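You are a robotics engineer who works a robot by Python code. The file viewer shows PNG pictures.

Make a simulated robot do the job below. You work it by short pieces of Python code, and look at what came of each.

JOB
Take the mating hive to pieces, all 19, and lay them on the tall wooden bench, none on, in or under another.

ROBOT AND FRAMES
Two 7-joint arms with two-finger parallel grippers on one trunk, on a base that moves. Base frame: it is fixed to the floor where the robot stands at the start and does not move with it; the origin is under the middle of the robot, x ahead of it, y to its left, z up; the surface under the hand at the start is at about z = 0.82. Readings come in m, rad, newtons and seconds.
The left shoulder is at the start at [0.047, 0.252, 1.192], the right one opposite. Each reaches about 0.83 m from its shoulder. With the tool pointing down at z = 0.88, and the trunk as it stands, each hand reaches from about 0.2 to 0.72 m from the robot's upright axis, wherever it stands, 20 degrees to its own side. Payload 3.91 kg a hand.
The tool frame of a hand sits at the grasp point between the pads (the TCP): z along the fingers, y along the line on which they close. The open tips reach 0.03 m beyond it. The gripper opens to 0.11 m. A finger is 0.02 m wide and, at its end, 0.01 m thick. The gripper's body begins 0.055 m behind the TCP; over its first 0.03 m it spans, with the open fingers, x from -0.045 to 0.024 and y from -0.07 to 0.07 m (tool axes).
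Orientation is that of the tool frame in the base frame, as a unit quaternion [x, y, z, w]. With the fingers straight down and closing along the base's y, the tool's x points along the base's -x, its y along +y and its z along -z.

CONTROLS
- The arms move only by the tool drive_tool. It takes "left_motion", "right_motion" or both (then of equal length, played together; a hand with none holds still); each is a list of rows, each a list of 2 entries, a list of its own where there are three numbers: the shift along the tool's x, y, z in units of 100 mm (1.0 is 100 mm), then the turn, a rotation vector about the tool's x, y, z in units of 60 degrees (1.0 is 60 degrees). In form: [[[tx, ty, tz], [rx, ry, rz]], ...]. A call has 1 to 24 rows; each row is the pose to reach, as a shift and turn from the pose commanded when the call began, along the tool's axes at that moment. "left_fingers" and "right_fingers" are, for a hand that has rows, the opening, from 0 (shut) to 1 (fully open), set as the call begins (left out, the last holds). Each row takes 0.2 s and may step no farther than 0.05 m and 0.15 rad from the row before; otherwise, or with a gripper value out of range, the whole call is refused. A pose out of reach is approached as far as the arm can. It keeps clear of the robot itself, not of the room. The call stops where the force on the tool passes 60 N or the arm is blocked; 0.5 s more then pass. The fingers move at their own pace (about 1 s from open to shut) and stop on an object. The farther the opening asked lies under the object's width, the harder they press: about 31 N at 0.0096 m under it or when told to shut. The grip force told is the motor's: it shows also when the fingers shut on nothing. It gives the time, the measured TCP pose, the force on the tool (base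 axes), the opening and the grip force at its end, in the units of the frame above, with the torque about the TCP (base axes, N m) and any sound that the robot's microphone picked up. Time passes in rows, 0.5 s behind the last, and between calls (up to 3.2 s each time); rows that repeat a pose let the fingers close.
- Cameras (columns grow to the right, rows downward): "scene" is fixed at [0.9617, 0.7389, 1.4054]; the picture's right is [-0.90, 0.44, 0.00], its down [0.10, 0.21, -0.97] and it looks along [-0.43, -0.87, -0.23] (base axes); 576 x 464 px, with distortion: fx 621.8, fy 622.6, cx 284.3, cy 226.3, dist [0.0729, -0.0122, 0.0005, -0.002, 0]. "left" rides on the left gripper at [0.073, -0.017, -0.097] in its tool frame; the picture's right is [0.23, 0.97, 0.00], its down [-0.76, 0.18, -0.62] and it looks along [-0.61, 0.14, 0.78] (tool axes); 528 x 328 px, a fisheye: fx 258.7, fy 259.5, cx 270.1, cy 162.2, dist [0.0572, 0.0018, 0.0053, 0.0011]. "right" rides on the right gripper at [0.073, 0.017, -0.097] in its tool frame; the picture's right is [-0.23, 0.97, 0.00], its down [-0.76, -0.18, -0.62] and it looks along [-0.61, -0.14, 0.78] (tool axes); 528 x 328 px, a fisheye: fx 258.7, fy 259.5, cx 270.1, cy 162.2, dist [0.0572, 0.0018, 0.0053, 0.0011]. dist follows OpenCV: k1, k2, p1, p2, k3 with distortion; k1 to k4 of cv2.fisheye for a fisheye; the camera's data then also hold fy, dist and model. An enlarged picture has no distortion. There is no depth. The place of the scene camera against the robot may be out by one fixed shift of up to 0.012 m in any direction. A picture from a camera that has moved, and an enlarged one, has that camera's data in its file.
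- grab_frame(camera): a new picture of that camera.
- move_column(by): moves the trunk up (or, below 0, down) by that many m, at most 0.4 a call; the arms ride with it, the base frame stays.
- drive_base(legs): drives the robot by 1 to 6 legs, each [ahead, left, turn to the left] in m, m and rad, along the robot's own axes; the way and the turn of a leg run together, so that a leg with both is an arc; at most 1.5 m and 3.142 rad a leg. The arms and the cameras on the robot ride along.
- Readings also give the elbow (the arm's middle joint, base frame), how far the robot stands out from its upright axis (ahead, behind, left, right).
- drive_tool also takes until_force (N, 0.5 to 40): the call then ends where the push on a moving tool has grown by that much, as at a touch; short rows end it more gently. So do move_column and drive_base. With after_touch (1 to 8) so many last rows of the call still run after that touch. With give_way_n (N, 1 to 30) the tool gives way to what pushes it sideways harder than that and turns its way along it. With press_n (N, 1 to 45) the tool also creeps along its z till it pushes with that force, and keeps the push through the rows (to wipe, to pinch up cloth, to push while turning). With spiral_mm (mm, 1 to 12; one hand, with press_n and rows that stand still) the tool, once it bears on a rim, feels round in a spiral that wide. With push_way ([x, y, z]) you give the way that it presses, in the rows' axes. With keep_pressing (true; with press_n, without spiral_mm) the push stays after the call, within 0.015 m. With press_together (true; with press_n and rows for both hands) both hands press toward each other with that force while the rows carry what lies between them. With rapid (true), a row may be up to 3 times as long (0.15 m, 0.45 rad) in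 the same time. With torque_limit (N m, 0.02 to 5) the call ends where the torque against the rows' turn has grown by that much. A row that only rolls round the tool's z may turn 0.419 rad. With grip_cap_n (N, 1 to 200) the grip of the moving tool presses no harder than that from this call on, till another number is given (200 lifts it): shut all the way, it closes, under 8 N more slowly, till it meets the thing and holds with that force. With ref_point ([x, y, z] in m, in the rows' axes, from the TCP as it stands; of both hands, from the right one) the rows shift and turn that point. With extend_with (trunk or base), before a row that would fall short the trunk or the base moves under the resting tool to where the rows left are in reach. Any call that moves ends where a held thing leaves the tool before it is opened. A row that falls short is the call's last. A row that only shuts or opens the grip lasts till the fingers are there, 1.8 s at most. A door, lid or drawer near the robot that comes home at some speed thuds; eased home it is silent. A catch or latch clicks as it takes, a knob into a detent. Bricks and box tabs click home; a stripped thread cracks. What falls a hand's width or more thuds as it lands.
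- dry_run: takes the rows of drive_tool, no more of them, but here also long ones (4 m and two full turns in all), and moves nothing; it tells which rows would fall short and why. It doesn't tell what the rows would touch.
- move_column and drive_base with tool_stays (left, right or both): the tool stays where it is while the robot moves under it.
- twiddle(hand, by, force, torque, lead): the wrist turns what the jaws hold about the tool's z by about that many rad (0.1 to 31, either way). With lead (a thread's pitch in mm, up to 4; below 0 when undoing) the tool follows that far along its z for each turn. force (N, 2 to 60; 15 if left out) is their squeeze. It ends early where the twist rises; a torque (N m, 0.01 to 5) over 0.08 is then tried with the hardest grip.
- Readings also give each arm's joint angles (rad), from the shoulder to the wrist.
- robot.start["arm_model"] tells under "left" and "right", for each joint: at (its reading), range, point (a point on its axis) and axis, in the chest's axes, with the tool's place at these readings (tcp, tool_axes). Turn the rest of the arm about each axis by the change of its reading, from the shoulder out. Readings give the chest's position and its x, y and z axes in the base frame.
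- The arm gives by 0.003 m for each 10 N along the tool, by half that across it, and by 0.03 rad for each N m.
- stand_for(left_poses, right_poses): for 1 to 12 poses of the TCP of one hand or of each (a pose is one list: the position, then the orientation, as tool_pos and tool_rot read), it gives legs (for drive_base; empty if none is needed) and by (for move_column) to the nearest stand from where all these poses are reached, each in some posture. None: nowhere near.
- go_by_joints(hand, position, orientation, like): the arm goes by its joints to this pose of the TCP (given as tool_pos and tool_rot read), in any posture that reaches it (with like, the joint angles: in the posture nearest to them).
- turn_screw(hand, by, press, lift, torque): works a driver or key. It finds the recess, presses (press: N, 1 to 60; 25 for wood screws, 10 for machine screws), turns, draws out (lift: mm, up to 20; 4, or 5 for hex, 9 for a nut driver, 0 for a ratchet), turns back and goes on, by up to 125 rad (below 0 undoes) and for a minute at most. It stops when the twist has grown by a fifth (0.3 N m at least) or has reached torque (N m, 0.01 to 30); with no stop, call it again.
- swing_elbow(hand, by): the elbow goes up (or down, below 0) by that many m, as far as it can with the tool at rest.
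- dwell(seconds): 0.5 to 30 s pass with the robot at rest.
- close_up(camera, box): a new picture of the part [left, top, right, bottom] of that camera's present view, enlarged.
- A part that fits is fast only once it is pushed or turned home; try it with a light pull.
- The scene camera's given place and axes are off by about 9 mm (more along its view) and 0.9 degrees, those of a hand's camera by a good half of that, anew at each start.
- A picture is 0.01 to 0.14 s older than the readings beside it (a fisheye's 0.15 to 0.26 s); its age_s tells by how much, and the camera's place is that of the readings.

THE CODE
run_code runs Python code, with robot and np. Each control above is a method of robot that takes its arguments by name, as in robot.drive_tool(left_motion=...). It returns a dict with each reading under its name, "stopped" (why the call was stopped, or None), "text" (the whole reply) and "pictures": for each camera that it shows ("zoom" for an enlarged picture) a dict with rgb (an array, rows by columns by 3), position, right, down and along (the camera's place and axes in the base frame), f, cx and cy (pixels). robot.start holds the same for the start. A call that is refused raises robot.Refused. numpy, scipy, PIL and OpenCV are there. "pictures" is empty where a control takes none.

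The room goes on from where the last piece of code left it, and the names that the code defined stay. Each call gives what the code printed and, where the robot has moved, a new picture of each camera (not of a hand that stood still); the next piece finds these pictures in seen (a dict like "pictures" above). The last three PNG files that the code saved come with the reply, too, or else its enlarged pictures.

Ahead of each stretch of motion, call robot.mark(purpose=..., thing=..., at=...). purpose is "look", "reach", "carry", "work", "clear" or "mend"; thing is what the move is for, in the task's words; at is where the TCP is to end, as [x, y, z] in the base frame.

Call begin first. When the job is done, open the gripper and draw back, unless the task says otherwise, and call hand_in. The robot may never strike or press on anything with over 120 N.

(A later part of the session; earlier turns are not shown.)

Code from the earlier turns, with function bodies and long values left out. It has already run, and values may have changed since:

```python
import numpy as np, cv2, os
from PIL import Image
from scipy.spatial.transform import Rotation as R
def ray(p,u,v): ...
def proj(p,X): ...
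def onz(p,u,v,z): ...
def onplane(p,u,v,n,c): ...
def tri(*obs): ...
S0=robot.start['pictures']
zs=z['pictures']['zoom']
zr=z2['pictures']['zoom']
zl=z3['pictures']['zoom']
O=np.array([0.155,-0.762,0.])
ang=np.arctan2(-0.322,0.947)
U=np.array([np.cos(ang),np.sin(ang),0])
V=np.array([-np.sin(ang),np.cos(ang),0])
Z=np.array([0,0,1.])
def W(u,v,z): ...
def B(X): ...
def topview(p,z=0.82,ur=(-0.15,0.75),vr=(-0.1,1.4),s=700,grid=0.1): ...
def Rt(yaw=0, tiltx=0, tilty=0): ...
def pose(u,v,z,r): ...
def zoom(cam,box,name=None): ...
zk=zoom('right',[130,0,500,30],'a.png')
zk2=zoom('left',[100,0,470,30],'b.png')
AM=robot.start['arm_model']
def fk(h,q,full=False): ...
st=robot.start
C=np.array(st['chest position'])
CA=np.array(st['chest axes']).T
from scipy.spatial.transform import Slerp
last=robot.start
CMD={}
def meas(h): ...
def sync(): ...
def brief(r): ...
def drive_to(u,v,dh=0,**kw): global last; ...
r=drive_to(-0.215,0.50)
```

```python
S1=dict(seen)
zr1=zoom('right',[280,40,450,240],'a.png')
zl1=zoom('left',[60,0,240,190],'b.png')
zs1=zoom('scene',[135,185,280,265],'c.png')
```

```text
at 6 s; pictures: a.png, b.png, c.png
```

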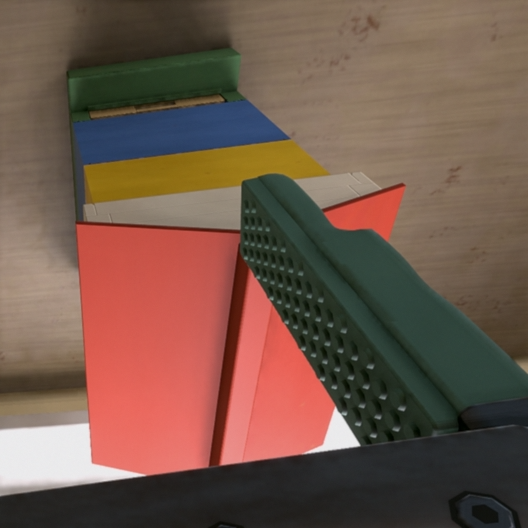

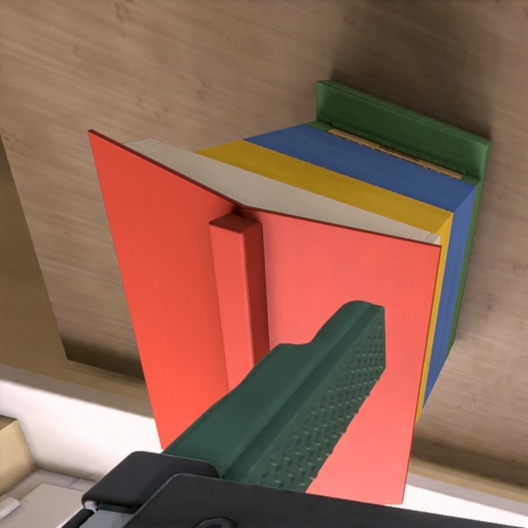

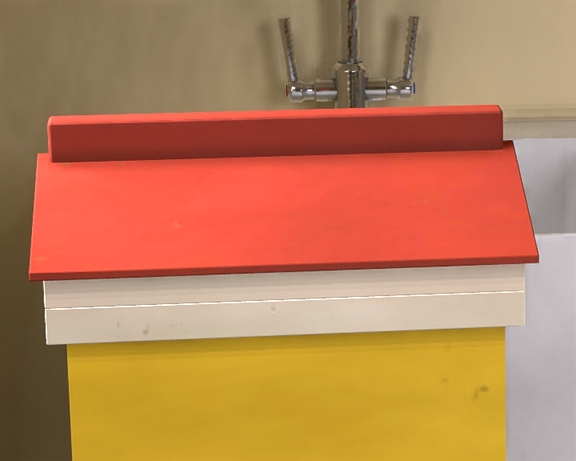

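```python
from scipy.optimize import least_squares
CORR={c:np.zeros(6) for c in ('scene','left','right')}
def corr(p,cam,x=None):
    x=CORR[cam] if x is None else x
    A=np.stack([p['right'],p['down'],p['along']],1)
    u_,s_,vt=np.linalg.svd(A);A=u_@vt
    A2=A@R.from_rotvec(x[3:]).as_matrix()
    q=dict(p);q['position']=p['position']+A@x[:3];q['right'],q['down'],q['along']=A2.T
    return q
OBS={}
def ob(name,*l): OBS.setdefault(name,[]).extend(l)
s,r_,l_='scene','right','left'
ob('roofFL',(s,zs1,539,259),(r_,zr,411,265),(l_,zl,320,286),(r_,zr1,405,186),(l_,zl1,440,247))
ob('roofFR',(r_,zr1,77,224),(l_,zl1,89,131))
ob('roofBL',(s,zs1,29,274),(l_,zl,323,475),(l_,zl1,402,503),(r_,zr1,322,446))
ob('roofBR',(r_,zr1,92,463),(r_,zr,129,486),(l_,zl,88,399))
ob('blueTFL',(s,zs,402,245),(r_,zr,377,181),(l_,zl,390,257),(r_,zr1,291,139),(l_,zl1,453,212))
ob('blueTFR',(r_,zr,159,166),(l_,zl,199,158),(r_,zr1,83,165),(l_,zl1,243,140))
ob('blueBFL',(s,zs,403,355),(r_,zr,373,123),(l_,zl,445,237),(r_,zr1,246,99),(l_,zl1,475,184))
ob('blueBFR',(r_,zr,190,107),(l_,zl,297,154),(r_,zr1,74,122),(l_,zl1,303,125))
ob('floorFL',(s,zs,439,409),(r_,zr,375,62),(l_,zl,468,205),(r_,zr1,232,48),(l_,zl1,489,139))
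ob('floorFR',(r_,zr,198,48),(l_,zl,314,123),(r_,zr1,68,70),(l_,zl1,322,80))
ob('ridgeFL',(s,zs1,503,111),(r_,zr,249,324),(l_,zl,92,244),(l_,zl1,243,232))
ob('ridgeFR',(r_,zr,219,323),(l_,zl,58,231),(l_,zl1,209,224))
ob('ridgeBL',(s,zs1,50,125),(l_,zl,169,471))
ob('blueTBL',(s,zs,166,256),(l_,zl,379,401))
ob('blueBBL',(s,zs,171,370),(l_,zl,425,367))
ob('benchFR',(s,S0['scene'],303,288),(r_,S0['right'],90,22),(r_,S1['right'],150,14))
ob('benchFL',(r_,S0['right'],519,83),(l_,S0['left'],399,125),(l_,S1['left'],483,89))
ob('benchBR',(s,S0['scene'],88,297),(r_,S1['right'],205,194),(l_,zl1,67,359))
KNOWNZ={}
def BA(verbose=True):
    names=list(OBS);cams=['scene','left','right']
    X0=np.array([tri(*[(corr(p,c),u,v) for c,p,u,v in OBS[n]])[0] for n in names])
    def res(x,det=False):
        cr={c:x[6*i:6*i+6] for i,c in enumerate(cams)};X=x[18:].reshape(-1,3);o=[];d={}
        for n,P in zip(names,X):
            e=[]
            for c,p,u,v in OBS[n]:
                e.append((proj(corr(p,c,cr[c]),P)[0]-[u,v])/1.2)
            d[n]=np.round(np.linalg.norm(e,axis=1),1);o+=list(np.ravel(e))
            if n in KNOWNZ:o.append((P[2]-KNOWNZ[n])/0.001)
        o+=list(cr['scene']/[.007,.007,.009,.009,.009,.009])
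        for c in cams[1:]:o+=list(cr[c]/[.003,.003,.004,.005,.005,.005])
        return d if det else np.array(o)
    sol=least_squares(res,np.r_[np.concatenate([CORR[c] for c in cams]),X0.ravel()],loss='soft_l1',x_scale=0.001)
    for i,c in enumerate(cams):CORR[c]=sol.x[6*i:6*i+6];print(c,CORR[c])
    d=res(sol.x,True);PT=dict(zip(names,sol.x[18:].reshape(-1,3)))
    if verbose:
        for n in names:print(n,B(PT[n]),d[n])
    return PT
PT=BA()
```

```text
scene [ 0.0003 -0.003  -0.0174 -0.002   0.0041 -0.0058]
left [ 0.0028  0.0017 -0.0078  0.001  -0.002   0.0028]
right [-0.0056 -0.0063  0.0058  0.0048 -0.0011 -0.0021]
roofFL [0.1472 0.5064 1.1131] [0.6 0.6 0.7 0.3 0.3]
roofFR [0.1513 0.3013 1.1133] [0.7 0.6]
roofBL [0.395  0.5118 1.1134] [0.3 1.  0.6 1.6]
roofBR [0.4014 0.3053 1.1126] [0.8 1.4 0.3]
blueTFL [0.1622 0.49   0.984 ] [0.3 0.8 1.6 0.9 0.6]
blueTFR [0.1669 0.3183 0.9805] [0.6 0.8 0.6 0.6]
blueBFL [0.1619 0.49   0.8733] [0.4 1.2 1.  1.4 0.8]
blueBFR [0.1674 0.3201 0.8659] [0.6 2.  0.2 2.5]
floorFL [0.1271 0.4883 0.8153] [0.3 1.1 1.1 0.5 0.8]
floorFR [0.1286 0.3198 0.8283] [3.8 5.1 1.7 2.7]
ridgeFL [0.1554 0.4123 1.17  ] [0.3 0.6 0.6 0.5]
ridgeFR [0.1569 0.3953 1.1699] [0.2 0.5 0.3]
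ridgeBL [0.3897 0.4167 1.1679] [0. 0.]
blueTBL [0.378  0.4942 0.9834] [0.4 0.6]
blueBBL [0.378  0.4973 0.8733] [0.1 0.2]
benchFR [-0.0087 -0.015   0.8103] [0.2 0.6 0.9]
benchFL [-0.0023  1.2677  0.8143] [0.4 0.4 0.7]
benchBR [ 0.6012 -0.0256  0.8049] [0.3 1.7 0.4]
at 6 s; pictures: none, as the robot has not moved
```

```python
del OBS['floorFR']; PT=BA(False)
def chest(u=None,v=None,dh=0,dz=0):
    if u is None: return np.array(last['chest position']),np.array(last['chest axes']).T
    Rz=R.from_euler('z',ang+np.radians(dh)).as_matrix()
    return W(u,v,0)+Rz@[0.0273,0,1.199+dz],Rz@R.from_euler('y',np.arcsin(0.352)).as_matrix()
def ik(h,P,r,q0,ch=None,it=60,pull=0.3):
    C,CA=ch or chest();Pt=CA.T@(np.array(P)-C);Rt_=CA.T@r.as_matrix()
    rg=np.array(AM[h]['range']);mid=rg.mean(1);hw=(rg[:,1]-rg[:,0])/2;q=np.array(q0,float)
    for k in range(it):
        p,Ro,pts,axs=fk(h,q,True)
        e=np.r_[Pt-p,0.3*R.from_matrix(Rt_@Ro.T).as_rotvec()]
        J=np.r_[np.cross(axs,p-pts).T,0.3*axs.T]
        Ji=J.T@np.linalg.inv(J@J.T+1e-4*np.eye(6))
        x=(q-mid)/hw;g=-x**5/hw*(pull if k<it-6 else 0)
        dq=Ji@e+(np.eye(7)-Ji@J)@g
        m=np.abs(dq).max()
        if m>0.3:dq*=0.3/m
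        q=np.clip(q+dq,rg[:,0],rg[:,1])
    p,Ro,pts,axs=fk(h,q,True)
    err=np.linalg.norm(Pt-p)+0.3*np.linalg.norm(R.from_matrix(Rt_@Ro.T).as_rotvec())
    return q,err,np.minimum(q-rg[:,0],rg[:,1]-q).min(),C+CA@pts[3]
def iks(h,P,r,ch=None,n=8,show=True):
    rs=np.random.RandomState(0);rg=np.array(AM[h]['range']);out=[]
    for i in range(n):
        q,e,m,el=ik(h,P,r,rg[:,0]+(0.15+0.7*rs.rand(7))*(rg[:,1]-rg[:,0]),ch)
        if e<0.002 and not any(np.abs(q-o[0]).max()<0.3 for o in out):out.append((q,e,m,el))
    out.sort(key=lambda o:-o[2])
    if show:
        for q,e,m,el in out[:4]:print('   ',np.round(q,2),'margin %.2f'%m,'elbow',np.round(B(el),2))
    return out
print(Rt(0,0,25).as_matrix().T@np.stack([U,V,Z],1))
for nm,u,v,zz,r in [('grasp',.274,.406,1.18,Rt(1,0,-25)),('lift',.274,.406,1.26,Rt(1,0,-25)),('place',.41,.125,.91,Rt(0,0,-25)),('place90',.44,.14,.91,Rt(-90,0,-25)),('grasp0',.274,.406,1.18,Rt(1,0,0)),('place0',.41,.125,.91,Rt(0,0,0))]:
    print(nm);iks('right',W(u,v,zz),r,n=14)
```

```text
scene [ 0.0002 -0.003  -0.0177 -0.0014  0.0042 -0.0054]
left [ 0.003   0.0016 -0.0078  0.0003 -0.0027  0.0019]
right [-0.0054 -0.0055  0.0054  0.0059 -0.0013 -0.0018]
[[-0.9063  0.      0.4226]
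 [ 0.      1.     -0.    ]
 [-0.4226  0.     -0.9063]]
grasp
    [ 2.34  0.79 -1.6   1.87 -1.62  1.57 -1.98] margin 0.44 elbow [0.06 0.13 1.29]
    [ 2.26  0.79 -1.5   1.86  1.48 -1.62  1.16] margin 0.38 elbow [0.07 0.13 1.28]
lift
    [ 2.47  0.73 -1.57  1.71 -1.5   1.67 -2.07] margin 0.34 elbow [0.06 0.15 1.33]
    [ 2.43  0.73 -1.51  1.71  1.61 -1.7   1.07] margin 0.31 elbow [0.06 0.15 1.32]
    [-0.4   2.45  1.21  1.71  1.81 -1.45  1.04] margin 0.12 elbow [0.02 0.15 1.38]
place
    [ 1.23  0.86 -0.64  1.14  0.96 -1.26  0.16] margin 0.75 elbow [0.02 0.1  1.06]
    [ 1.11  0.66 -0.18  1.14  0.63 -1.43 -0.01] margin 0.58 elbow [0.03 0.15 1.02]
    [ 1.14  0.34  0.34  1.14  0.14 -1.56 -0.33] margin 0.44 elbow [0.05 0.23 0.99]
    [ 1.42 -0.    1.04  1.14 -0.56 -1.46 -0.79] margin 0.40 elbow [0.1  0.33 1.04]
place90
grasp0
    [ 2.39  0.65 -1.72  1.5  -1.22  1.73 -2.19] margin 0.28 elbow [0.08 0.17 1.31]
    [ 2.35  0.65 -1.66  1.5   1.89 -1.76  0.96] margin 0.25 elbow [0.08 0.17 1.3 ]
    [-0.61  2.53  1.19  1.5   2.05 -1.6   0.89] margin 0.04 elbow [0.07 0.18 1.35]
place0
    [ 1.73  0.33  1.14  0.22 -1.05 -1.48 -0.41] margin 0.18 elbow [0.12 0.22 1.14]
    [ 1.67  0.38  0.51  0.22 -0.4  -1.53 -0.35] margin 0.18 elbow [0.12 0.22 1.14]
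    [ 1.78  0.53 -1.64  0.22  1.68 -1.41 -0.2 ] margin 0.18 elbow [0.12 0.21 1.14]
    [ 1.68  0.48 -0.55  0.22  0.65 -1.52 -0.24] margin 0.18 elbow [0.12 0.22 1.14]
at 6 s; pictures: none, as the robot has not moved
```

```python
robot.mark(purpose='reach',thing='roof of the mating hive',at=list(map(float,W(0.274,0.406,1.18))))
r=drive_to(-0.277,0.49)
```

```text
leg [-0.0106 -0.0753] -0.12275743756958848
t 7.7 stopped=None
 left uvz [0.0839 0.4699 1.3619] w 0.1100 gf 0.0 F [0.1, 0.8, -0.2] T [0.01, 0.02, 0.01] q [ 2.77  0.11 -1.56  1.29 -0.77  1.86 -1.83]
 right uvz [0.0043 0.16   1.3549] w 0.1101 gf 0.0 F [-0.1, -0.3, 1.3] T [0.07, -0.01, 0.0] q [ 0.42  2.28  0.68  1.86 -0.62  1.89 -2.44] 
 chest [-0.2511  0.4872  1.2008] ['stops so far: 1']
robot [-0.2814  0.4879  0.    ] -0.1284893625571818 [0.41, 0.28, 0.32, 0.574]
at 8 s; pictures: scene, right, left
```

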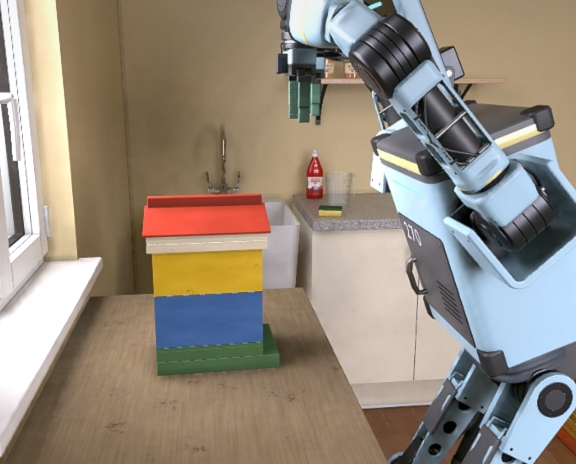

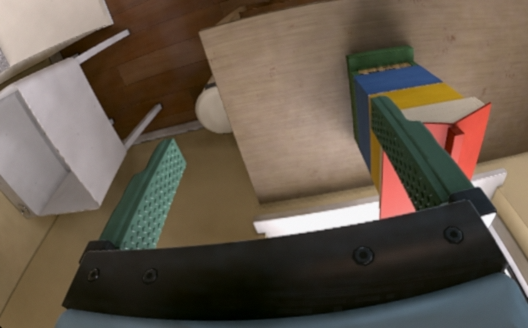

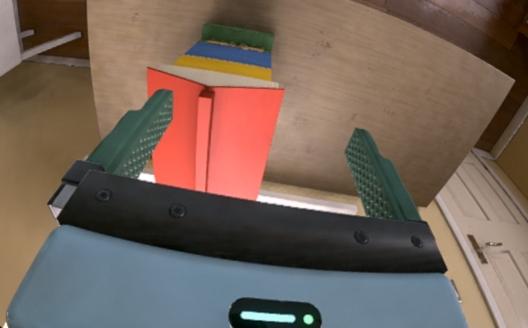

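```python
S2=dict(seen)
def rel(h,P,r,base=None):
    P0,r0=base or CMD[h]
    return [list(map(float,r0.inv().apply(np.array(P)-P0)*10)),list(map(float,(r0.inv()*r).as_rotvec()/(np.pi/3)))]
def dry(h,wps):
    return robot.dry_run(**{h+'_motion':[rel(h,P,r) for P,r in wps]})['text']
for u in (0.38,0.42,0.46,0.5,0.54,0.58):
    print(u,dry('left',[(W(0.2,0.74,1.2),Rt()),(W(u,0.74,0.9),Rt())]))
    print('   ',robot.stand_for(left_poses=[pose(u,0.74,0.9,Rt())])['text'].replace('\n',' '))
print(dry('left',[(W(.274,.406,1.25),Rt(1,0,-25)),(W(.274,.406,1.18),Rt(1,0,-25)),(W(.274,.406,1.25),Rt(1,0,-25)),(W(.3,.66,1.2),Rt(1,0,-25)),(W(.425,.63,1.0),Rt(1,0,-25)),(W(.425,.63,.9),Rt(1,0,-25))]))
print(dry('right',[(W(.274,.406,1.25),Rt(1,0,-25)),(W(.274,.406,1.18),Rt(1,0,-25)),(W(.274,.406,1.25),Rt(1,0,-25)),(W(.3,.15,1.2),Rt(1,0,-25)),(W(.425,.12,1.0),Rt(1,0,-25)),(W(.425,.12,.9),Rt(1,0,-25))]))
```

```text
0.38 every row is in reach
    legs: [[-0.075, 0.075, 0.0], [0.0, 0.0, -1.047]] by: 0.0
0.42 left hand would fall short: row 2 (row 2: joint 7 at its end (1 is at the shoulder); short by 0.024 m and 0.0 rad; the last pose is in reach with the trunk moved by -0.05 m; with extend_with the robot looks for a place from which the rows are in reach)
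    legs: [[-0.075, 0.15, 0.0], [0.0, 0.0, -1.047]] by: -0.1
0.46 left hand would fall short: row 2 (row 2: joint 7 at its end (1 is at the shoulder); short by 0.078 m and 0.0 rad; no clear posture reaches the last pose from here; it does with the base 0.1 m ahead and 0.0 to the left and the trunk moved by -0.15; with extend_with the robot looks for a place from which the rows are in reach)
    legs: [[-0.075, 0.15, 0.0], [0.0, 0.0, -1.047]] by: -0.1
0.5 left hand would fall short: row 2 (row 2: joint 7 at its end (1 is at the shoulder); short by 0.127 m and 0.0 rad; no clear posture reaches the last pose from here; it does with the base 0.2 m ahead and 0.0 to the left; with extend_with the robot looks for a place from which the rows are in reach)
    legs: [[-0.075, 0.15, 0.0], [0.0, 0.0, -1.047]] by: -0.1
0.54 left hand would fall short: row 2 (row 2: joint 7 at its end (1 is at the shoulder); short by 0.173 m and 0.0 rad; no clear posture reaches the last pose from here; it does with the base 0.2 m ahead and 0.0 to the left; with extend_with the robot looks for a place from which the rows are in reach)
    legs: None by: None
0.58 left hand would fall short: row 2 (row 2: joint 7 at its end (1 is at the shoulder); short by 0.217 m and 0.0 rad; no clear posture reaches the last pose from here; it does with the base 0.2 m ahead and 0.0 to the left and the trunk moved by -0.15; with extend_with the robot looks for a place from which the rows are in reach)
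    legs: None by: None
every row is in reach
right hand would fall short: row 1, 2, 3, 4, 6 (row 1: joint 2 at its end (1 is at the shoulder); short by 0.104 m and 0.122 rad; another posture of the arm reaches the last pose; with extend_with the robot looks for a place from which the rows are in reach)
at 8 s; pictures: scene
```

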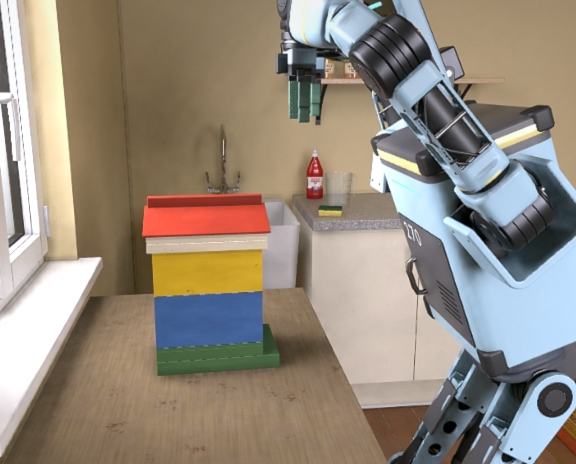

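```python
def dense(wps,blend=0.05,n=40):
    # wps: list of (P,r) or (P,r,blend); rounded corners
    Ps=[np.array(w[0],float) for w in wps];Rs=[w[1] for w in wps]
    def lerp(a,b,t): return (a[0]+(b[0]-a[0])*t, a[1]*R.from_rotvec((a[1].inv()*b[1]).as_rotvec()*t))
    def dist(a,b): return max(np.linalg.norm(a[0]-b[0]),(a[1].inv()*b[1]).magnitude()/3)
    N=[(p,r) for p,r in zip(Ps,Rs)];out=[N[0]];cur=N[0]
    for i in range(1,len(N)):
        if i<len(N)-1:
            b=wps[i][2] if len(wps[i])>2 else blend
            d0=max(dist(N[i-1],N[i]),1e-6);d1=max(dist(N[i],N[i+1]),1e-6)
            a=lerp(N[i],N[i-1],min(b/d0,0.5));c=lerp(N[i],N[i+1],min(b/d1,0.5))
            out+=[lerp(cur,a,t) for t in np.linspace(0,1,n)[1:]]
            out+=[lerp(lerp(a,N[i],t),lerp(N[i],c,t),t) for t in np.linspace(0,1,n//2)[1:]];cur=c
        else: out+=[lerp(cur,N[i],t) for t in np.linspace(0,1,n)[1:]]
    return out
def arc(D):
    P=np.array([d[0] for d in D]);Rr=R.concatenate([d[1] for d in D])
    ds=np.maximum(np.linalg.norm(np.diff(P,axis=0),axis=1),(Rr[:-1].inv()*Rr[1:]).magnitude()/3)+1e-9
    return P,Rr,np.r_[0,np.cumsum(ds)]
def profile(L,vmax,v0,v1,acc=0.014,n=None):
    k=n or 1
    while True:
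        i=np.arange(k);st=np.minimum(vmax,np.minimum(v0+acc*i,v1+acc*(k-1-i)))
        if st.sum()>=L or n: return np.cumsum(st)/st.sum()*L
        k+=1
def plan(h,wps,vmax=0.046,v0=0.016,v1=0.01,blend=0.05,n=None,start=None):
    P,Rr,s=arc(dense([start or CMD[h]]+list(wps),blend))
    ss=np.minimum(profile(s[-1],vmax,v0,v1,n=n),s[-1]);sl=Slerp(s,Rr)
    return [(np.array([np.interp(x,s,P[:,j]) for j in range(3)]),sl(x)) for x in ss]
def play(tr,fing={},quiet=False,**kw):
    global last
    n=len(next(iter(tr.values())));k=int(np.ceil(n/24));cuts=np.linspace(0,n,k+1).round().astype(int)
    for a,b in zip(cuts[:-1],cuts[1:]):
        args={h+'_motion':[rel(h,P,r) for P,r in t[a:b]] for h,t in tr.items()}
        if a==0: args.update({h+'_fingers':float(np.clip(f/0.11,0,1)) for h,f in fing.items()})
        last=robot.drive_tool(**args,**kw)
        bad=False
        for h,t in tr.items():
            P,r=meas(h);e=np.linalg.norm(P-t[b-1][0]);er=(r.inv()*t[b-1][1]).magnitude()
            if last['stopped'] or e>0.008 or er>0.06: CMD[h]=(P,r);bad=True
            else: CMD[h]=t[b-1]
            if not quiet or bad: print(h,'rows',b-a,'err %.4f %.3f'%(e,er))
        if bad: break
    if not quiet or bad: brief(last)
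    return not bad
def go(left=None,right=None,lf=None,rf=None,check=True,vmax=0.046,v0=0.016,v1=0.01,blend=0.05,hold=0,quiet=False,**kw):
    w={h:x for h,x in (('left',left),('right',right)) if x is not None}
    tr={h:plan(h,x,vmax,v0,v1,blend) for h,x in w.items()};n=max(map(len,tr.values()))
    tr={h:plan(h,x,vmax,v0,v1,blend,n) for h,x in w.items()}
    tr={h:t+[t[-1]]*hold for h,t in tr.items()};n+=hold
    if check:
        idx=np.unique(np.linspace(0,n-1,min(n,24)).round().astype(int))
        t=robot.dry_run(**{h+'_motion':[rel(h,*x[i]) for i in idx] for h,x in tr.items()})['text']
        if 'every row is in reach' not in t: print('NOT MOVED:',t);return False
    return play(tr,{h:f for h,f in (('left',lf),('right',rf)) if f is not None},quiet,**kw)
def grip(h,w,rows=1,quiet=False,**kw): return play({h:[CMD[h]]*rows},{h:w},quiet,**kw)
def mark(p,t,at): robot.mark(purpose=p,thing=t,at=list(map(float,at)))
def cp(p,cam): return corr(p,cam)
rR=Rt(1.1,0,-25)
mark('reach','roof of the mating hive',W(.2644,.406,1.183))
go(left=[(W(.245,.406,1.225),rR)],lf=0.05)
zl2=zoom('left',[150,60,400,260],'a.png')
```

```text
left rows 8 err 0.0029 0.005
t 9.8 stopped=None
 left uvz [0.2436 0.4059 1.2225] w 0.0506 gf 0.0 F [-0.4, -0.4, -0.7] T [-0.01, 0.02, 0.0] q [ 2.57 -0.07 -1.82  1.24 -1.28  1.4  -1.86]
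 right uvz [0.0051 0.1624 1.3556] w 0.1101 gf 0.0 F [0.2, 0.1, -1.5] T [-0.03, 0.03, -0.01] q [ 0.42  2.28  0.68  1.86 -0.62  1.89 -2.44] 
 chest [-0.2519  0.4859  1.1999] ["left joints allow a turn about the tool's z of: [1.047, -3.84]", 'stops so far: 1']
at 10 s; pictures: scene, left, a.png
```

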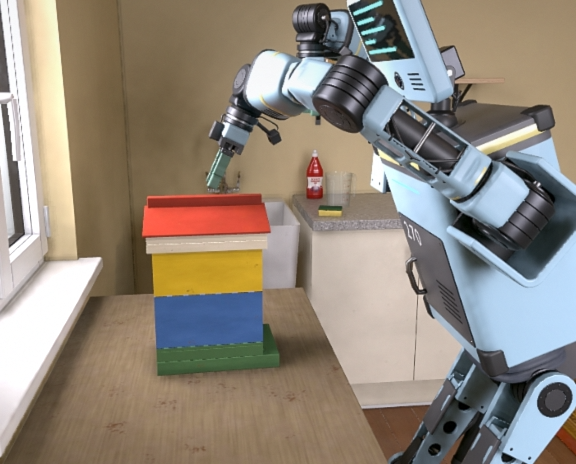

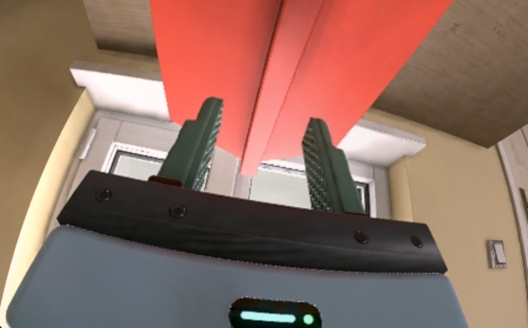

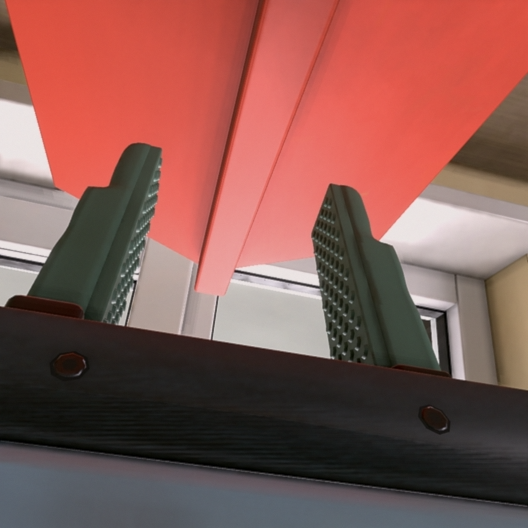

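```python
def T(h,x): P,r=meas(h);return P+r.apply(x)
def fingerpts(h):
    w=last[h+'_width']/2
    return [T(h,[x,sg*y,zz]) for sg in (-1,1) for x in (-.01,.01) for y in (w,w+.01) for zz in (.03,)]
def draw(p,cam,pts=(),segs=(),name='a.png',k=2,use=True):
    q=corr(p,cam) if use else p
    im=cv2.resize(p['rgb'],None,fx=k,fy=k,interpolation=cv2.INTER_CUBIC)
    f=lambda X:((proj(q,X)+0.5)*k-0.5)
    for a,b in segs:
        X=np.linspace(a,b,12);cv2.polylines(im,[np.round(f(X)*16).astype(np.int32)],False,(0,255,255),1,cv2.LINE_AA,4)
    if len(pts):
        for x in f(np.array(pts)):cv2.circle(im,tuple(np.round(x*16).astype(int)),32,(255,255,0),-1,cv2.LINE_AA,4)
    Image.fromarray(im).save(name)
zs2=zoom('scene',[180,140,260,210])
draw(zs2,'scene',fingerpts('left')+[PT['ridgeFL'],PT['ridgeFR']],name='a.png')
draw(zl2,'left',fingerpts('left')+[PT['ridgeBL'],PT['roofBR'],PT['roofBL']],[(PT['ridgeFL'],PT['ridgeBL'])],name='b.png')
draw(zl2,'left',fingerpts('left')+[PT['ridgeBL'],PT['roofBR'],PT['roofBL']],[(PT['ridgeFL'],PT['ridgeBL'])],name='c.png',use=False)
```

```text
at 10 s; pictures: a.png, b.png, c.png
```

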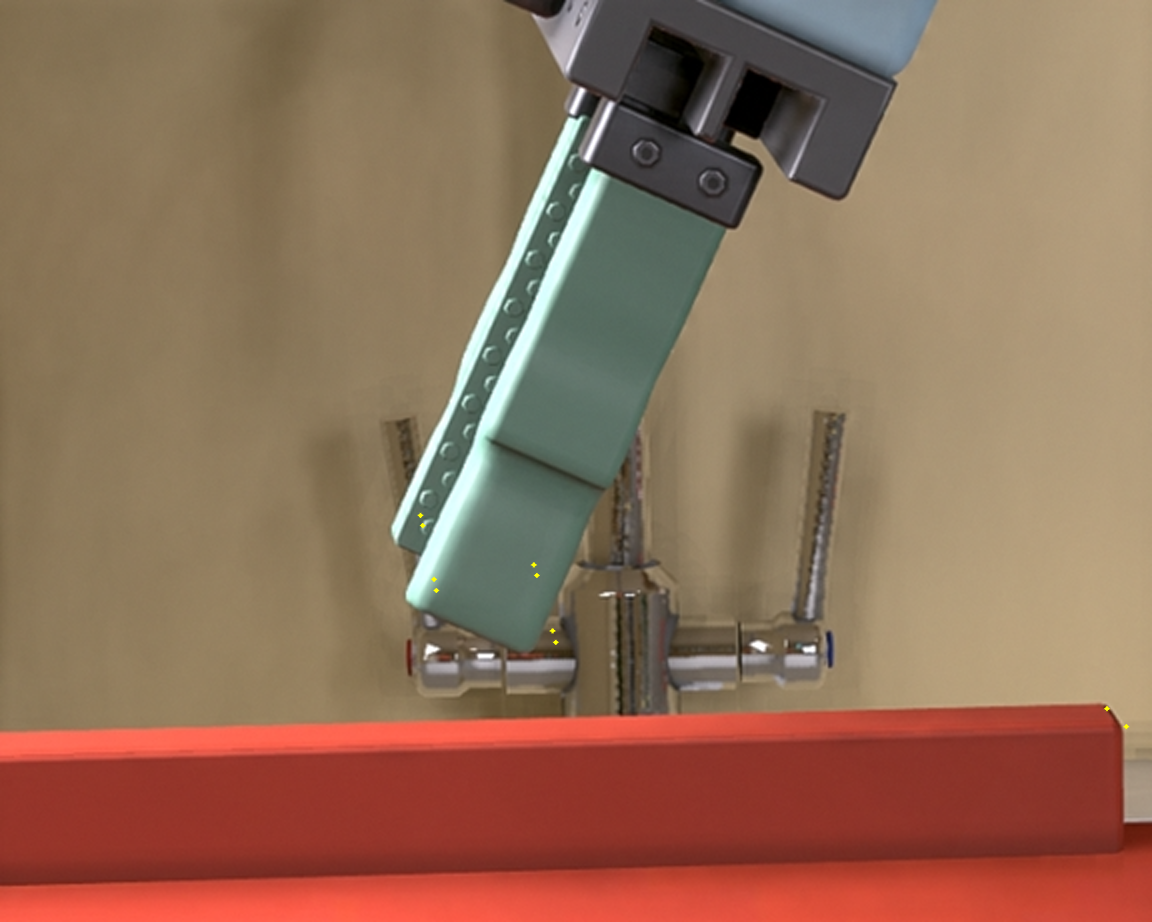

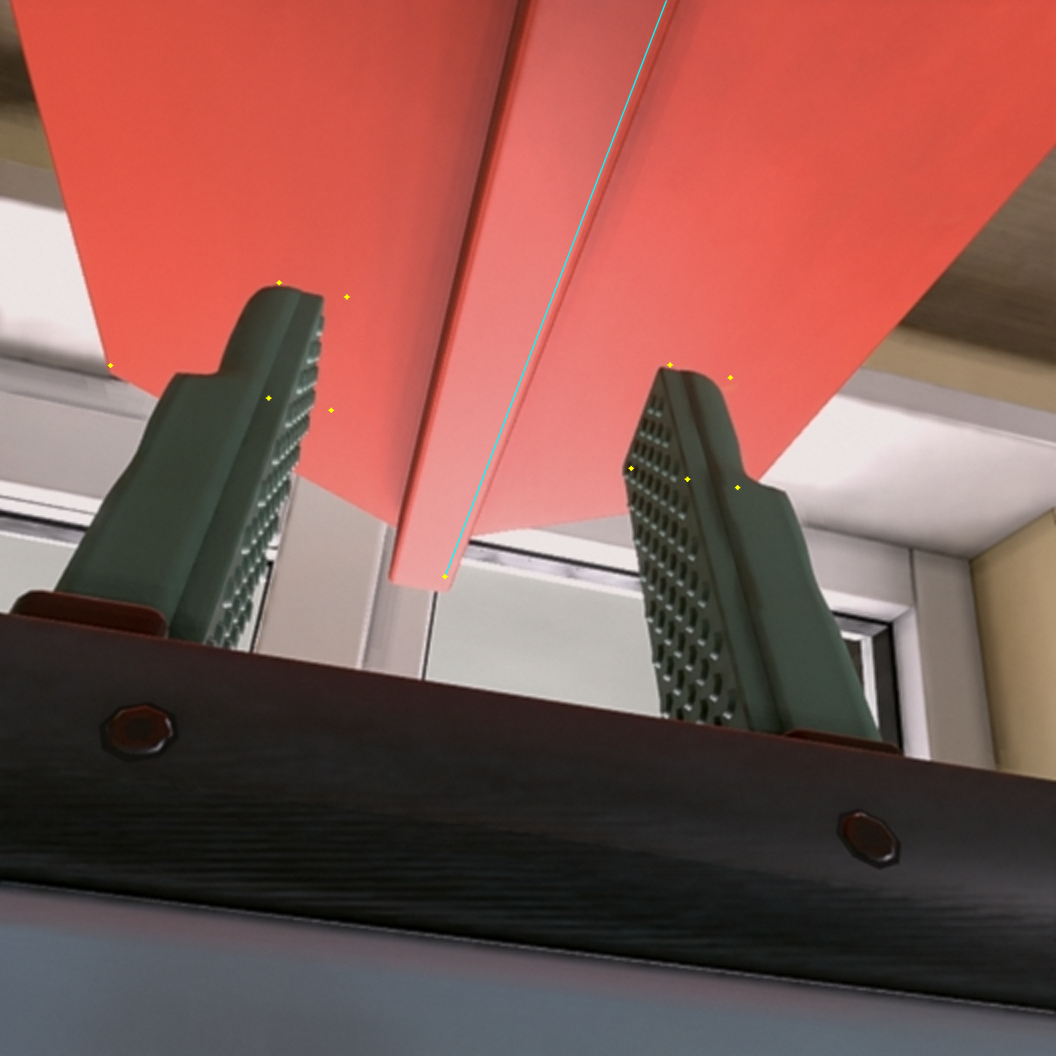

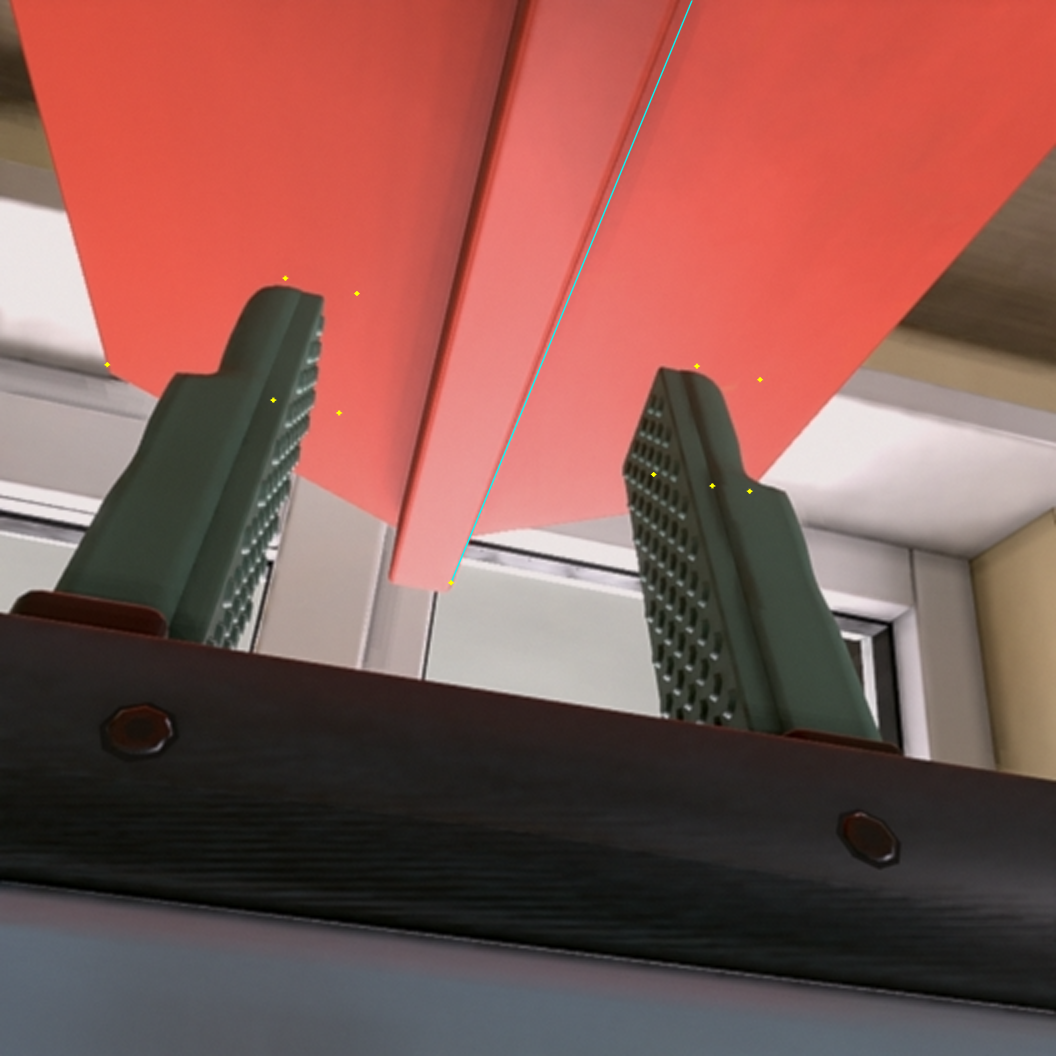

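```python
zf1=zoom('right',[125,125,215,215],'a.png');zf2=zoom('right',[350,80,440,170],'b.png')
zr2=zoom('right',[330,30,510,210],'c.png')
POSE2={h:meas(h) for h in ('left','right')};W2={h:last[h+'_width'] for h in ('left','right')}
```

```text
at 10 s; pictures: a.png, b.png, c.png
```

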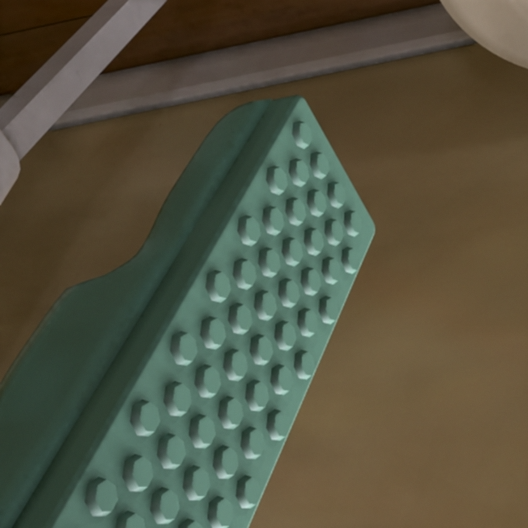

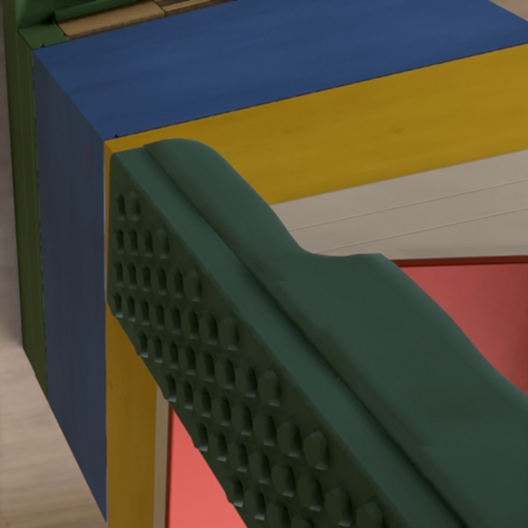

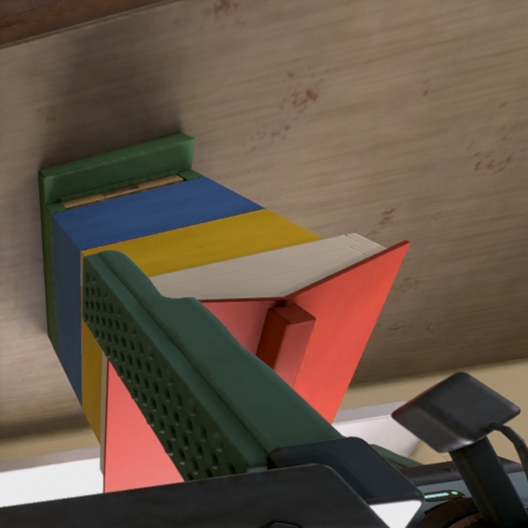

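```python
FIX=[]  # (cam,pic,u,v,(P,r),w,sx,sy,outer)
def fx(cam,p,u,v,ps,w,sx,sy,outer=0): FIX.append((cam,p,u,v,ps,w,sx,sy,outer))
fx('right',zf1,302,94,POSE2['right'],W2['right'],1,-1);fx('right',zf1,377,229,POSE2['right'],W2['right'],-1,-1)
fx('right',zf2,110,153,POSE2['right'],W2['right'],1,1);fx('right',zf2,107,303,POSE2['right'],W2['right'],-1,1)
fx('left',zl2,330.8,183.3,POSE2['left'],W2['left'],1,1);fx('left',zl2,310.8,234.8,POSE2['left'],W2['left'],-1,1);fx('left',zl2,161.3,147.8,POSE2['left'],W2['left'],1,-1)
p1=(np.array([0.4314,-0.2332,1.3602]),R.from_quat([0.103,0.995,-0.002,0.001]))
Acam=np.stack([S1['left'][k] for k in ('right','down','along')],1);A0=np.stack([S0['left'][k] for k in ('right','down','along')],1)
fx('left',zl1,384,307,p1,0.11,1,-1);fx('left',zl1,386,369,p1,0.11,-1,-1)
fx('scene',zs2,202,301,POSE2['left'],W2['left'],-1,1,1);fx('scene',zs2,265,327,POSE2['left'],W2['left'],1,1,1);fx('scene',zs2,194.5,270,POSE2['left'],W2['left'],-1,-1)
ob('ridgeBL',(l_,zl2,225,295));ob('roofBR',(l_,zl2,55,187))
ob('roofFL',(r_,zr2,410,243));ob('blueTFL',(r_,zr2,264,208));ob('blueBFL',(r_,zr2,201,176));ob('blueBFR',(r_,zf2,35,50));ob('blueTFR',(r_,zf2,104,140));ob('ridgeFL',(r_,zr2,315,318),(s,zs2,561,365));ob('ridgeFR',(r_,zr2,289,323));ob('floorFL',(r_,zr2,181,134))
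ob('benchFR',(r_,S2['right'],199,31));ob('benchBR',(r_,S2['right'],258,204));ob('benchFL',(l_,S2['left'],515,79))
FO=np.zeros(3)
def BA(verbose=True):
    global FO
    names=list(OBS);cams=['scene','left','right']
    X0=np.array([tri(*[(corr(p,c),u,v) for c,p,u,v in OBS[n]])[0] for n in names])
    def res(x,det=False):
        cr={c:x[6*i:6*i+6] for i,c in enumerate(cams)};fo=x[18:21];X=x[21:].reshape(-1,3);o=[];d={};cache={}
        def cc(p,c):
            if id(p) not in cache:cache[id(p)]=corr(p,c,cr[c])
            return cache[id(p)]
        for n,P in zip(names,X):
            e=[(proj(cc(p,c),P)[0]-[u,v])/max(1.0,p['f']/1200) for c,p,u,v in OBS[n]]
            d[n]=np.round(np.linalg.norm(e,axis=1),1);o+=list(np.ravel(e))
            if n in KNOWNZ:o.append((P[2]-KNOWNZ[n])/0.001)
        d['fix']=[]
        for c,p,u,v,(P,r),w,sx,sy,outer in FIX:
            Xw=P+r.apply([sx*(.01+fo[0]),sy*(w/2+fo[1]+.01*outer),.03+fo[2]])
            e=(proj(cc(p,c),Xw)[0]-[u,v])/max(1.2,p['f']/(1500 if c=='scene' else 600));o+=list(e);d['fix'].append(round(float(np.linalg.norm(e)),1))
        o+=list(cr['scene']/[.007,.007,.009,.009,.009,.009])+list(fo/0.0008)
        for c in cams[1:]:o+=list(cr[c]/[.003,.003,.004,.005,.005,.005])
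        return d if det else np.array(o)
    sol=least_squares(res,np.r_[np.concatenate([CORR[c] for c in cams]),FO,X0.ravel()],loss='soft_l1',x_scale=0.001,max_nfev=40)
    for i,c in enumerate(cams):CORR[c]=sol.x[6*i:6*i+6];print(c,CORR[c])
    FO=sol.x[18:21];d=res(sol.x,True);PT=dict(zip(names,sol.x[21:].reshape(-1,3)));print('FO',FO,d['fix'])
    if verbose:
        for n in names:print(n,B(PT[n]),d[n])
    return PT
PT=BA()
```

```text
scene [ 0.0014 -0.0038 -0.0133 -0.0003  0.0057 -0.0025]
left [ 0.0056  0.0021 -0.0092  0.0019 -0.0041 -0.0006]
right [ 0.0005 -0.0025  0.0029  0.0105 -0.0069 -0.0026]
FO [-0.0001  0.0014  0.0002] [0.5, 0.6, 0.2, 0.8, 0.5, 1.3, 0.7, 3.7, 2.9, 1.7, 1.0, 1.5]
roofFL [0.1449 0.5088 1.1185] [2.1 1.6 1.4 2.1 0.9 1. ]
roofFR [0.1491 0.3052 1.1195] [0.1 0.1]
roofBL [0.3917 0.5135 1.1173] [0.9 1.  0.7 2.3]
roofBR [0.3981 0.3085 1.1176] [1.6 0.8 0.3 1.1]
blueTFL [0.16   0.4917 0.9883] [0.1 2.4 2.1 0.6 0.  1.2]
blueTFR [0.1632 0.3223 0.9878] [0.2 0.2 1.6 1.9 1.5]
blueBFL [0.1597 0.491  0.8773] [0.8 2.  1.1 0.4 0.8 2.6]
blueBFR [0.1638 0.3238 0.8747] [1.5 2.3 1.1 4.  0.6]
floorFL [0.125  0.4893 0.82  ] [0.3 2.7 1.6 1.1 1.2 0.8]
ridgeFL [0.1528 0.4152 1.1741] [0.7 2.8 0.7 0.3 0.3 1.3]
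ridgeFR [0.1537 0.3992 1.1752] [1.3 0.9 1.5 2. ]
ridgeBL [0.3853 0.4208 1.1737] [1.4 0.7 1.4]
blueTBL [0.3743 0.4963 0.9885] [0.4 0.5]
blueBBL [0.3745 0.4989 0.8789] [0.1 0.2]
benchFR [-0.0119 -0.0127  0.8153] [0.4 0.5 1.  0. ]
benchFL [-0.0054  1.2585  0.8236] [1.  0.5 0.6 0.7]
benchBR [ 0.5966 -0.0227  0.8112] [0.8 2.6 1.6 1.9]
at 10 s; pictures: none, as the robot has not moved
```

```python
rR=Rt(1.3,0,-25)
mark('reach','roof of the mating hive',W(.2617,.410,1.187))
ok=go(left=[(W(.2617,.410,1.187),rR)],lf=0.036,v0=0.01,v1=0.005)
if ok: grip('left',0)
zs3=zoom('scene',[170,150,270,230],'a.png')
```

```text
left rows 4 err 0.0023 0.004
t 10.9 stopped=None
 left uvz [0.2609 0.412  1.1864] w 0.0363 gf 0.1 F [-0.1, 0.0, -0.3] T [-0.02, 0.0, 0.0] q [ 2.51 -0.06 -1.86  1.26 -1.34  1.34 -1.85]
 right uvz [0.0052 0.1624 1.3556] w 0.1101 gf 0.0 F [0.9, 0.0, -0.3] T [0.02, -0.02, -0.01] q [ 0.42  2.28  0.68  1.86 -0.62  1.89 -2.44] 
 chest [-0.2518  0.4858  1.1999] ["left joints allow a turn about the tool's z of: [1.047, -4.014]", 'stops so far: 1']
left rows 1 err 0.0022 0.005
t 11.7 stopped=None
 left uvz [0.2617 0.4122 1.1871] w 0.0179 gf 31.2 F [-1.3, -1.3, 0.7] T [0.01, -0.02, 0.02] q [ 2.51 -0.06 -1.86  1.26 -1.34  1.34 -1.85]
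 right uvz [0.0051 0.1621 1.3555] w 0.1101 gf 0.1 F [0.1, 0.2, 0.0] T [0.02, 0.01, 0.02] q [ 0.42  2.28  0.68  1.86 -0.62  1.89 -2.44] 
 chest [-0.2519  0.4855  1.1999] ["left joints allow a turn about the tool's z of: [1.047, -4.014]", 'stops so far: 1']
at 12 s; pictures: scene, left, a.png
```

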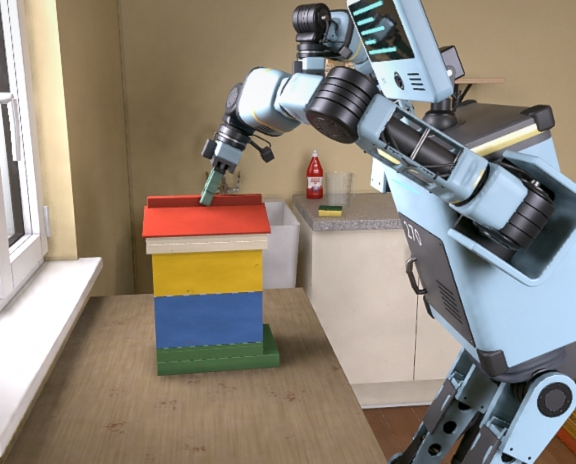

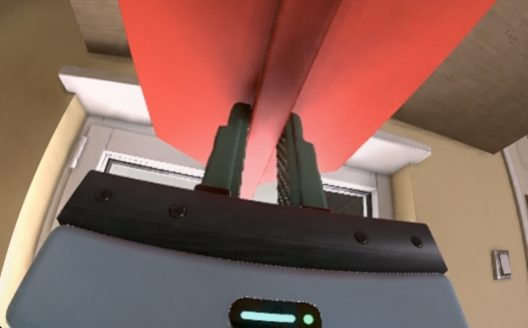

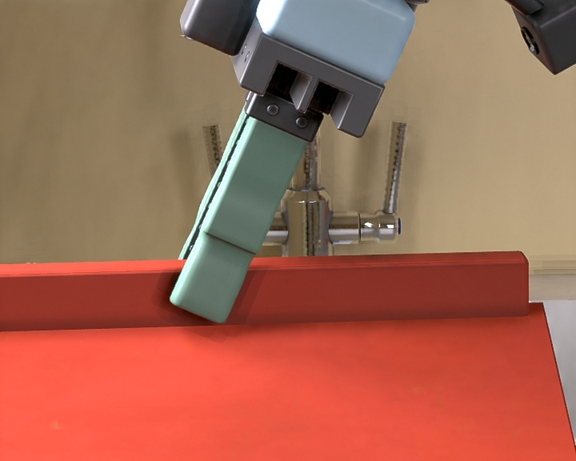

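```python
mark('carry','roof of the mating hive',W(.42,.63,.92))
go(left=[(W(.2617,.410,1.25),rR)],vmax=0.025,v0=0.006,v1=0.012)
zs3=zoom('scene',[130,150,290,290],'a.png')
```

```text
left rows 5 err 0.0029 0.003
t 13.1 stopped=None
 left uvz [0.2632 0.4096 1.2476] w 0.0179 gf 31.3 F [-0.2, 0.3, -5.4] T [0.04, 0.02, 0.0] q [ 2.57 -0.09 -1.8   1.1  -1.28  1.46 -1.96]
 right uvz [0.0055 0.1623 1.3555] w 0.1101 gf 0.0 F [0.6, -0.2, 0.0] T [-0.07, 0.01, 0.03] q [ 0.42  2.28  0.68  1.86 -0.62  1.89 -2.44] 
 chest [-0.2514  0.4857  1.1999] ["left joints allow a turn about the tool's z of: [1.047, -3.84]", 'stops so far: 1']
at 13 s; pictures: scene, left, a.png
```

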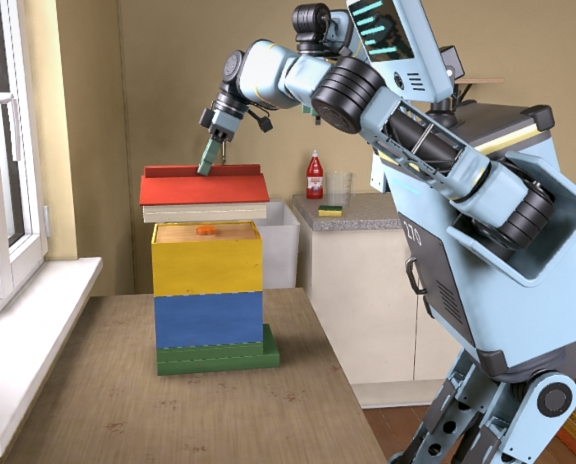

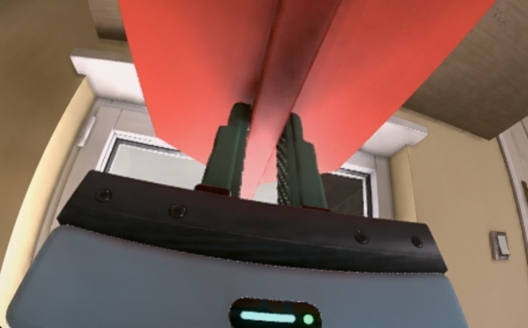

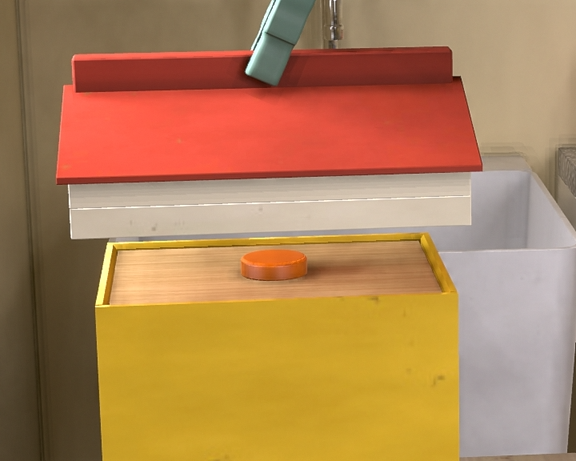

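```python
zs4=zoom('scene',[145,205,270,260],'a.png');zs5=zoom('scene',[180,210,235,250],'b.png')
c=corr(zs3,'scene')
def onv(p,u,v,vv): return B(onplane(p,u,v,V,O@V+vv))
print('yellow top FL',onv(c,458,292,.4917),'BL',onv(c,95,306,.4965),'FR',onv(c,428,233,.3223),'BR',onv(c,107,242,.327))
print('roof skirt bottom',onv(c,472,224,.503),onv(c,70,239,.508))
```

```text
yellow top FL [0.1598 0.4917 1.099 ] BL [0.3761 0.4965 1.0985] FR [0.1633 0.3223 1.0974] BR [0.3797 0.327  1.0982]
roof skirt bottom [0.1524 0.503  1.1437] [0.3876 0.508  1.1422]
at 13 s; pictures: a.png, b.png
```

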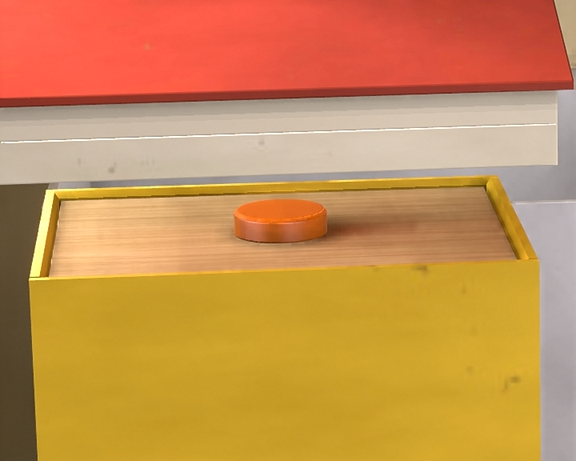

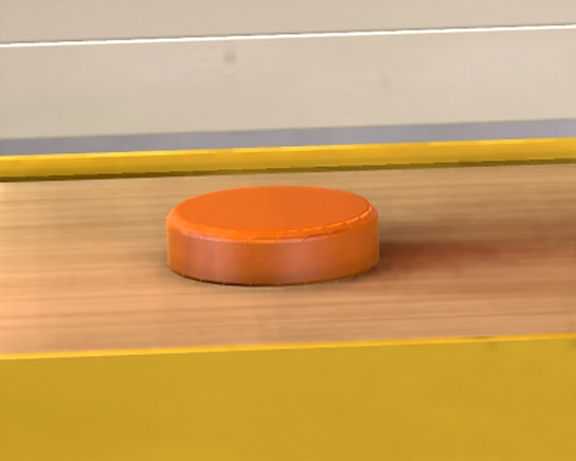

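```python
c=corr(zs5,'scene')
print('knob top centre',onv(c,273,211,.4095),'front bottom',onv(c,273,286,.430),'front top',onv(c,273,237,.430))
mark('carry','roof of the mating hive',W(.42,.63,.925))
go(left=[(W(.275,.55,1.255),rR),(W(.33,.72,1.17),rR)])
rK=Rt(1.3,0,-22)
o=iks('right',W(.245,.39,1.20),rK,n=16)
```

```text
knob top centre [0.2695 0.4095 1.1043] front bottom [0.2701 0.43   1.0941] front top [0.2698 0.43   1.104 ]
left rows 10 err 0.0051 0.004
t 15.5 stopped=None
 left uvz [0.3318 0.72   1.1652] w 0.0179 gf 30.6 F [-0.3, -0.1, -5.0] T [0.02, 0.04, 0.0] q [ 2.48  0.65 -1.96  1.52 -1.46  1.26 -2.27]
 right uvz [0.0056 0.1625 1.3556] w 0.1101 gf 0.1 F [0.0, -0.2, 0.7] T [0.0, 0.02, 0.02] q [ 0.42  2.28  0.68  1.86 -0.62  1.89 -2.44] 
 chest [-0.2503  0.4871  1.1982] ["left joints allow a turn about the tool's z of: [0.698, -5.411]", 'stops so far: 1']
    [ 2.39  0.47 -1.61  1.68 -1.5   1.55 -1.95] margin 0.46 elbow [0.05 0.11 1.33]
    [ 2.33  0.47 -1.54  1.68  1.6  -1.6   1.19] margin 0.41 elbow [0.05 0.11 1.31]
at 15 s; pictures: scene, left
```

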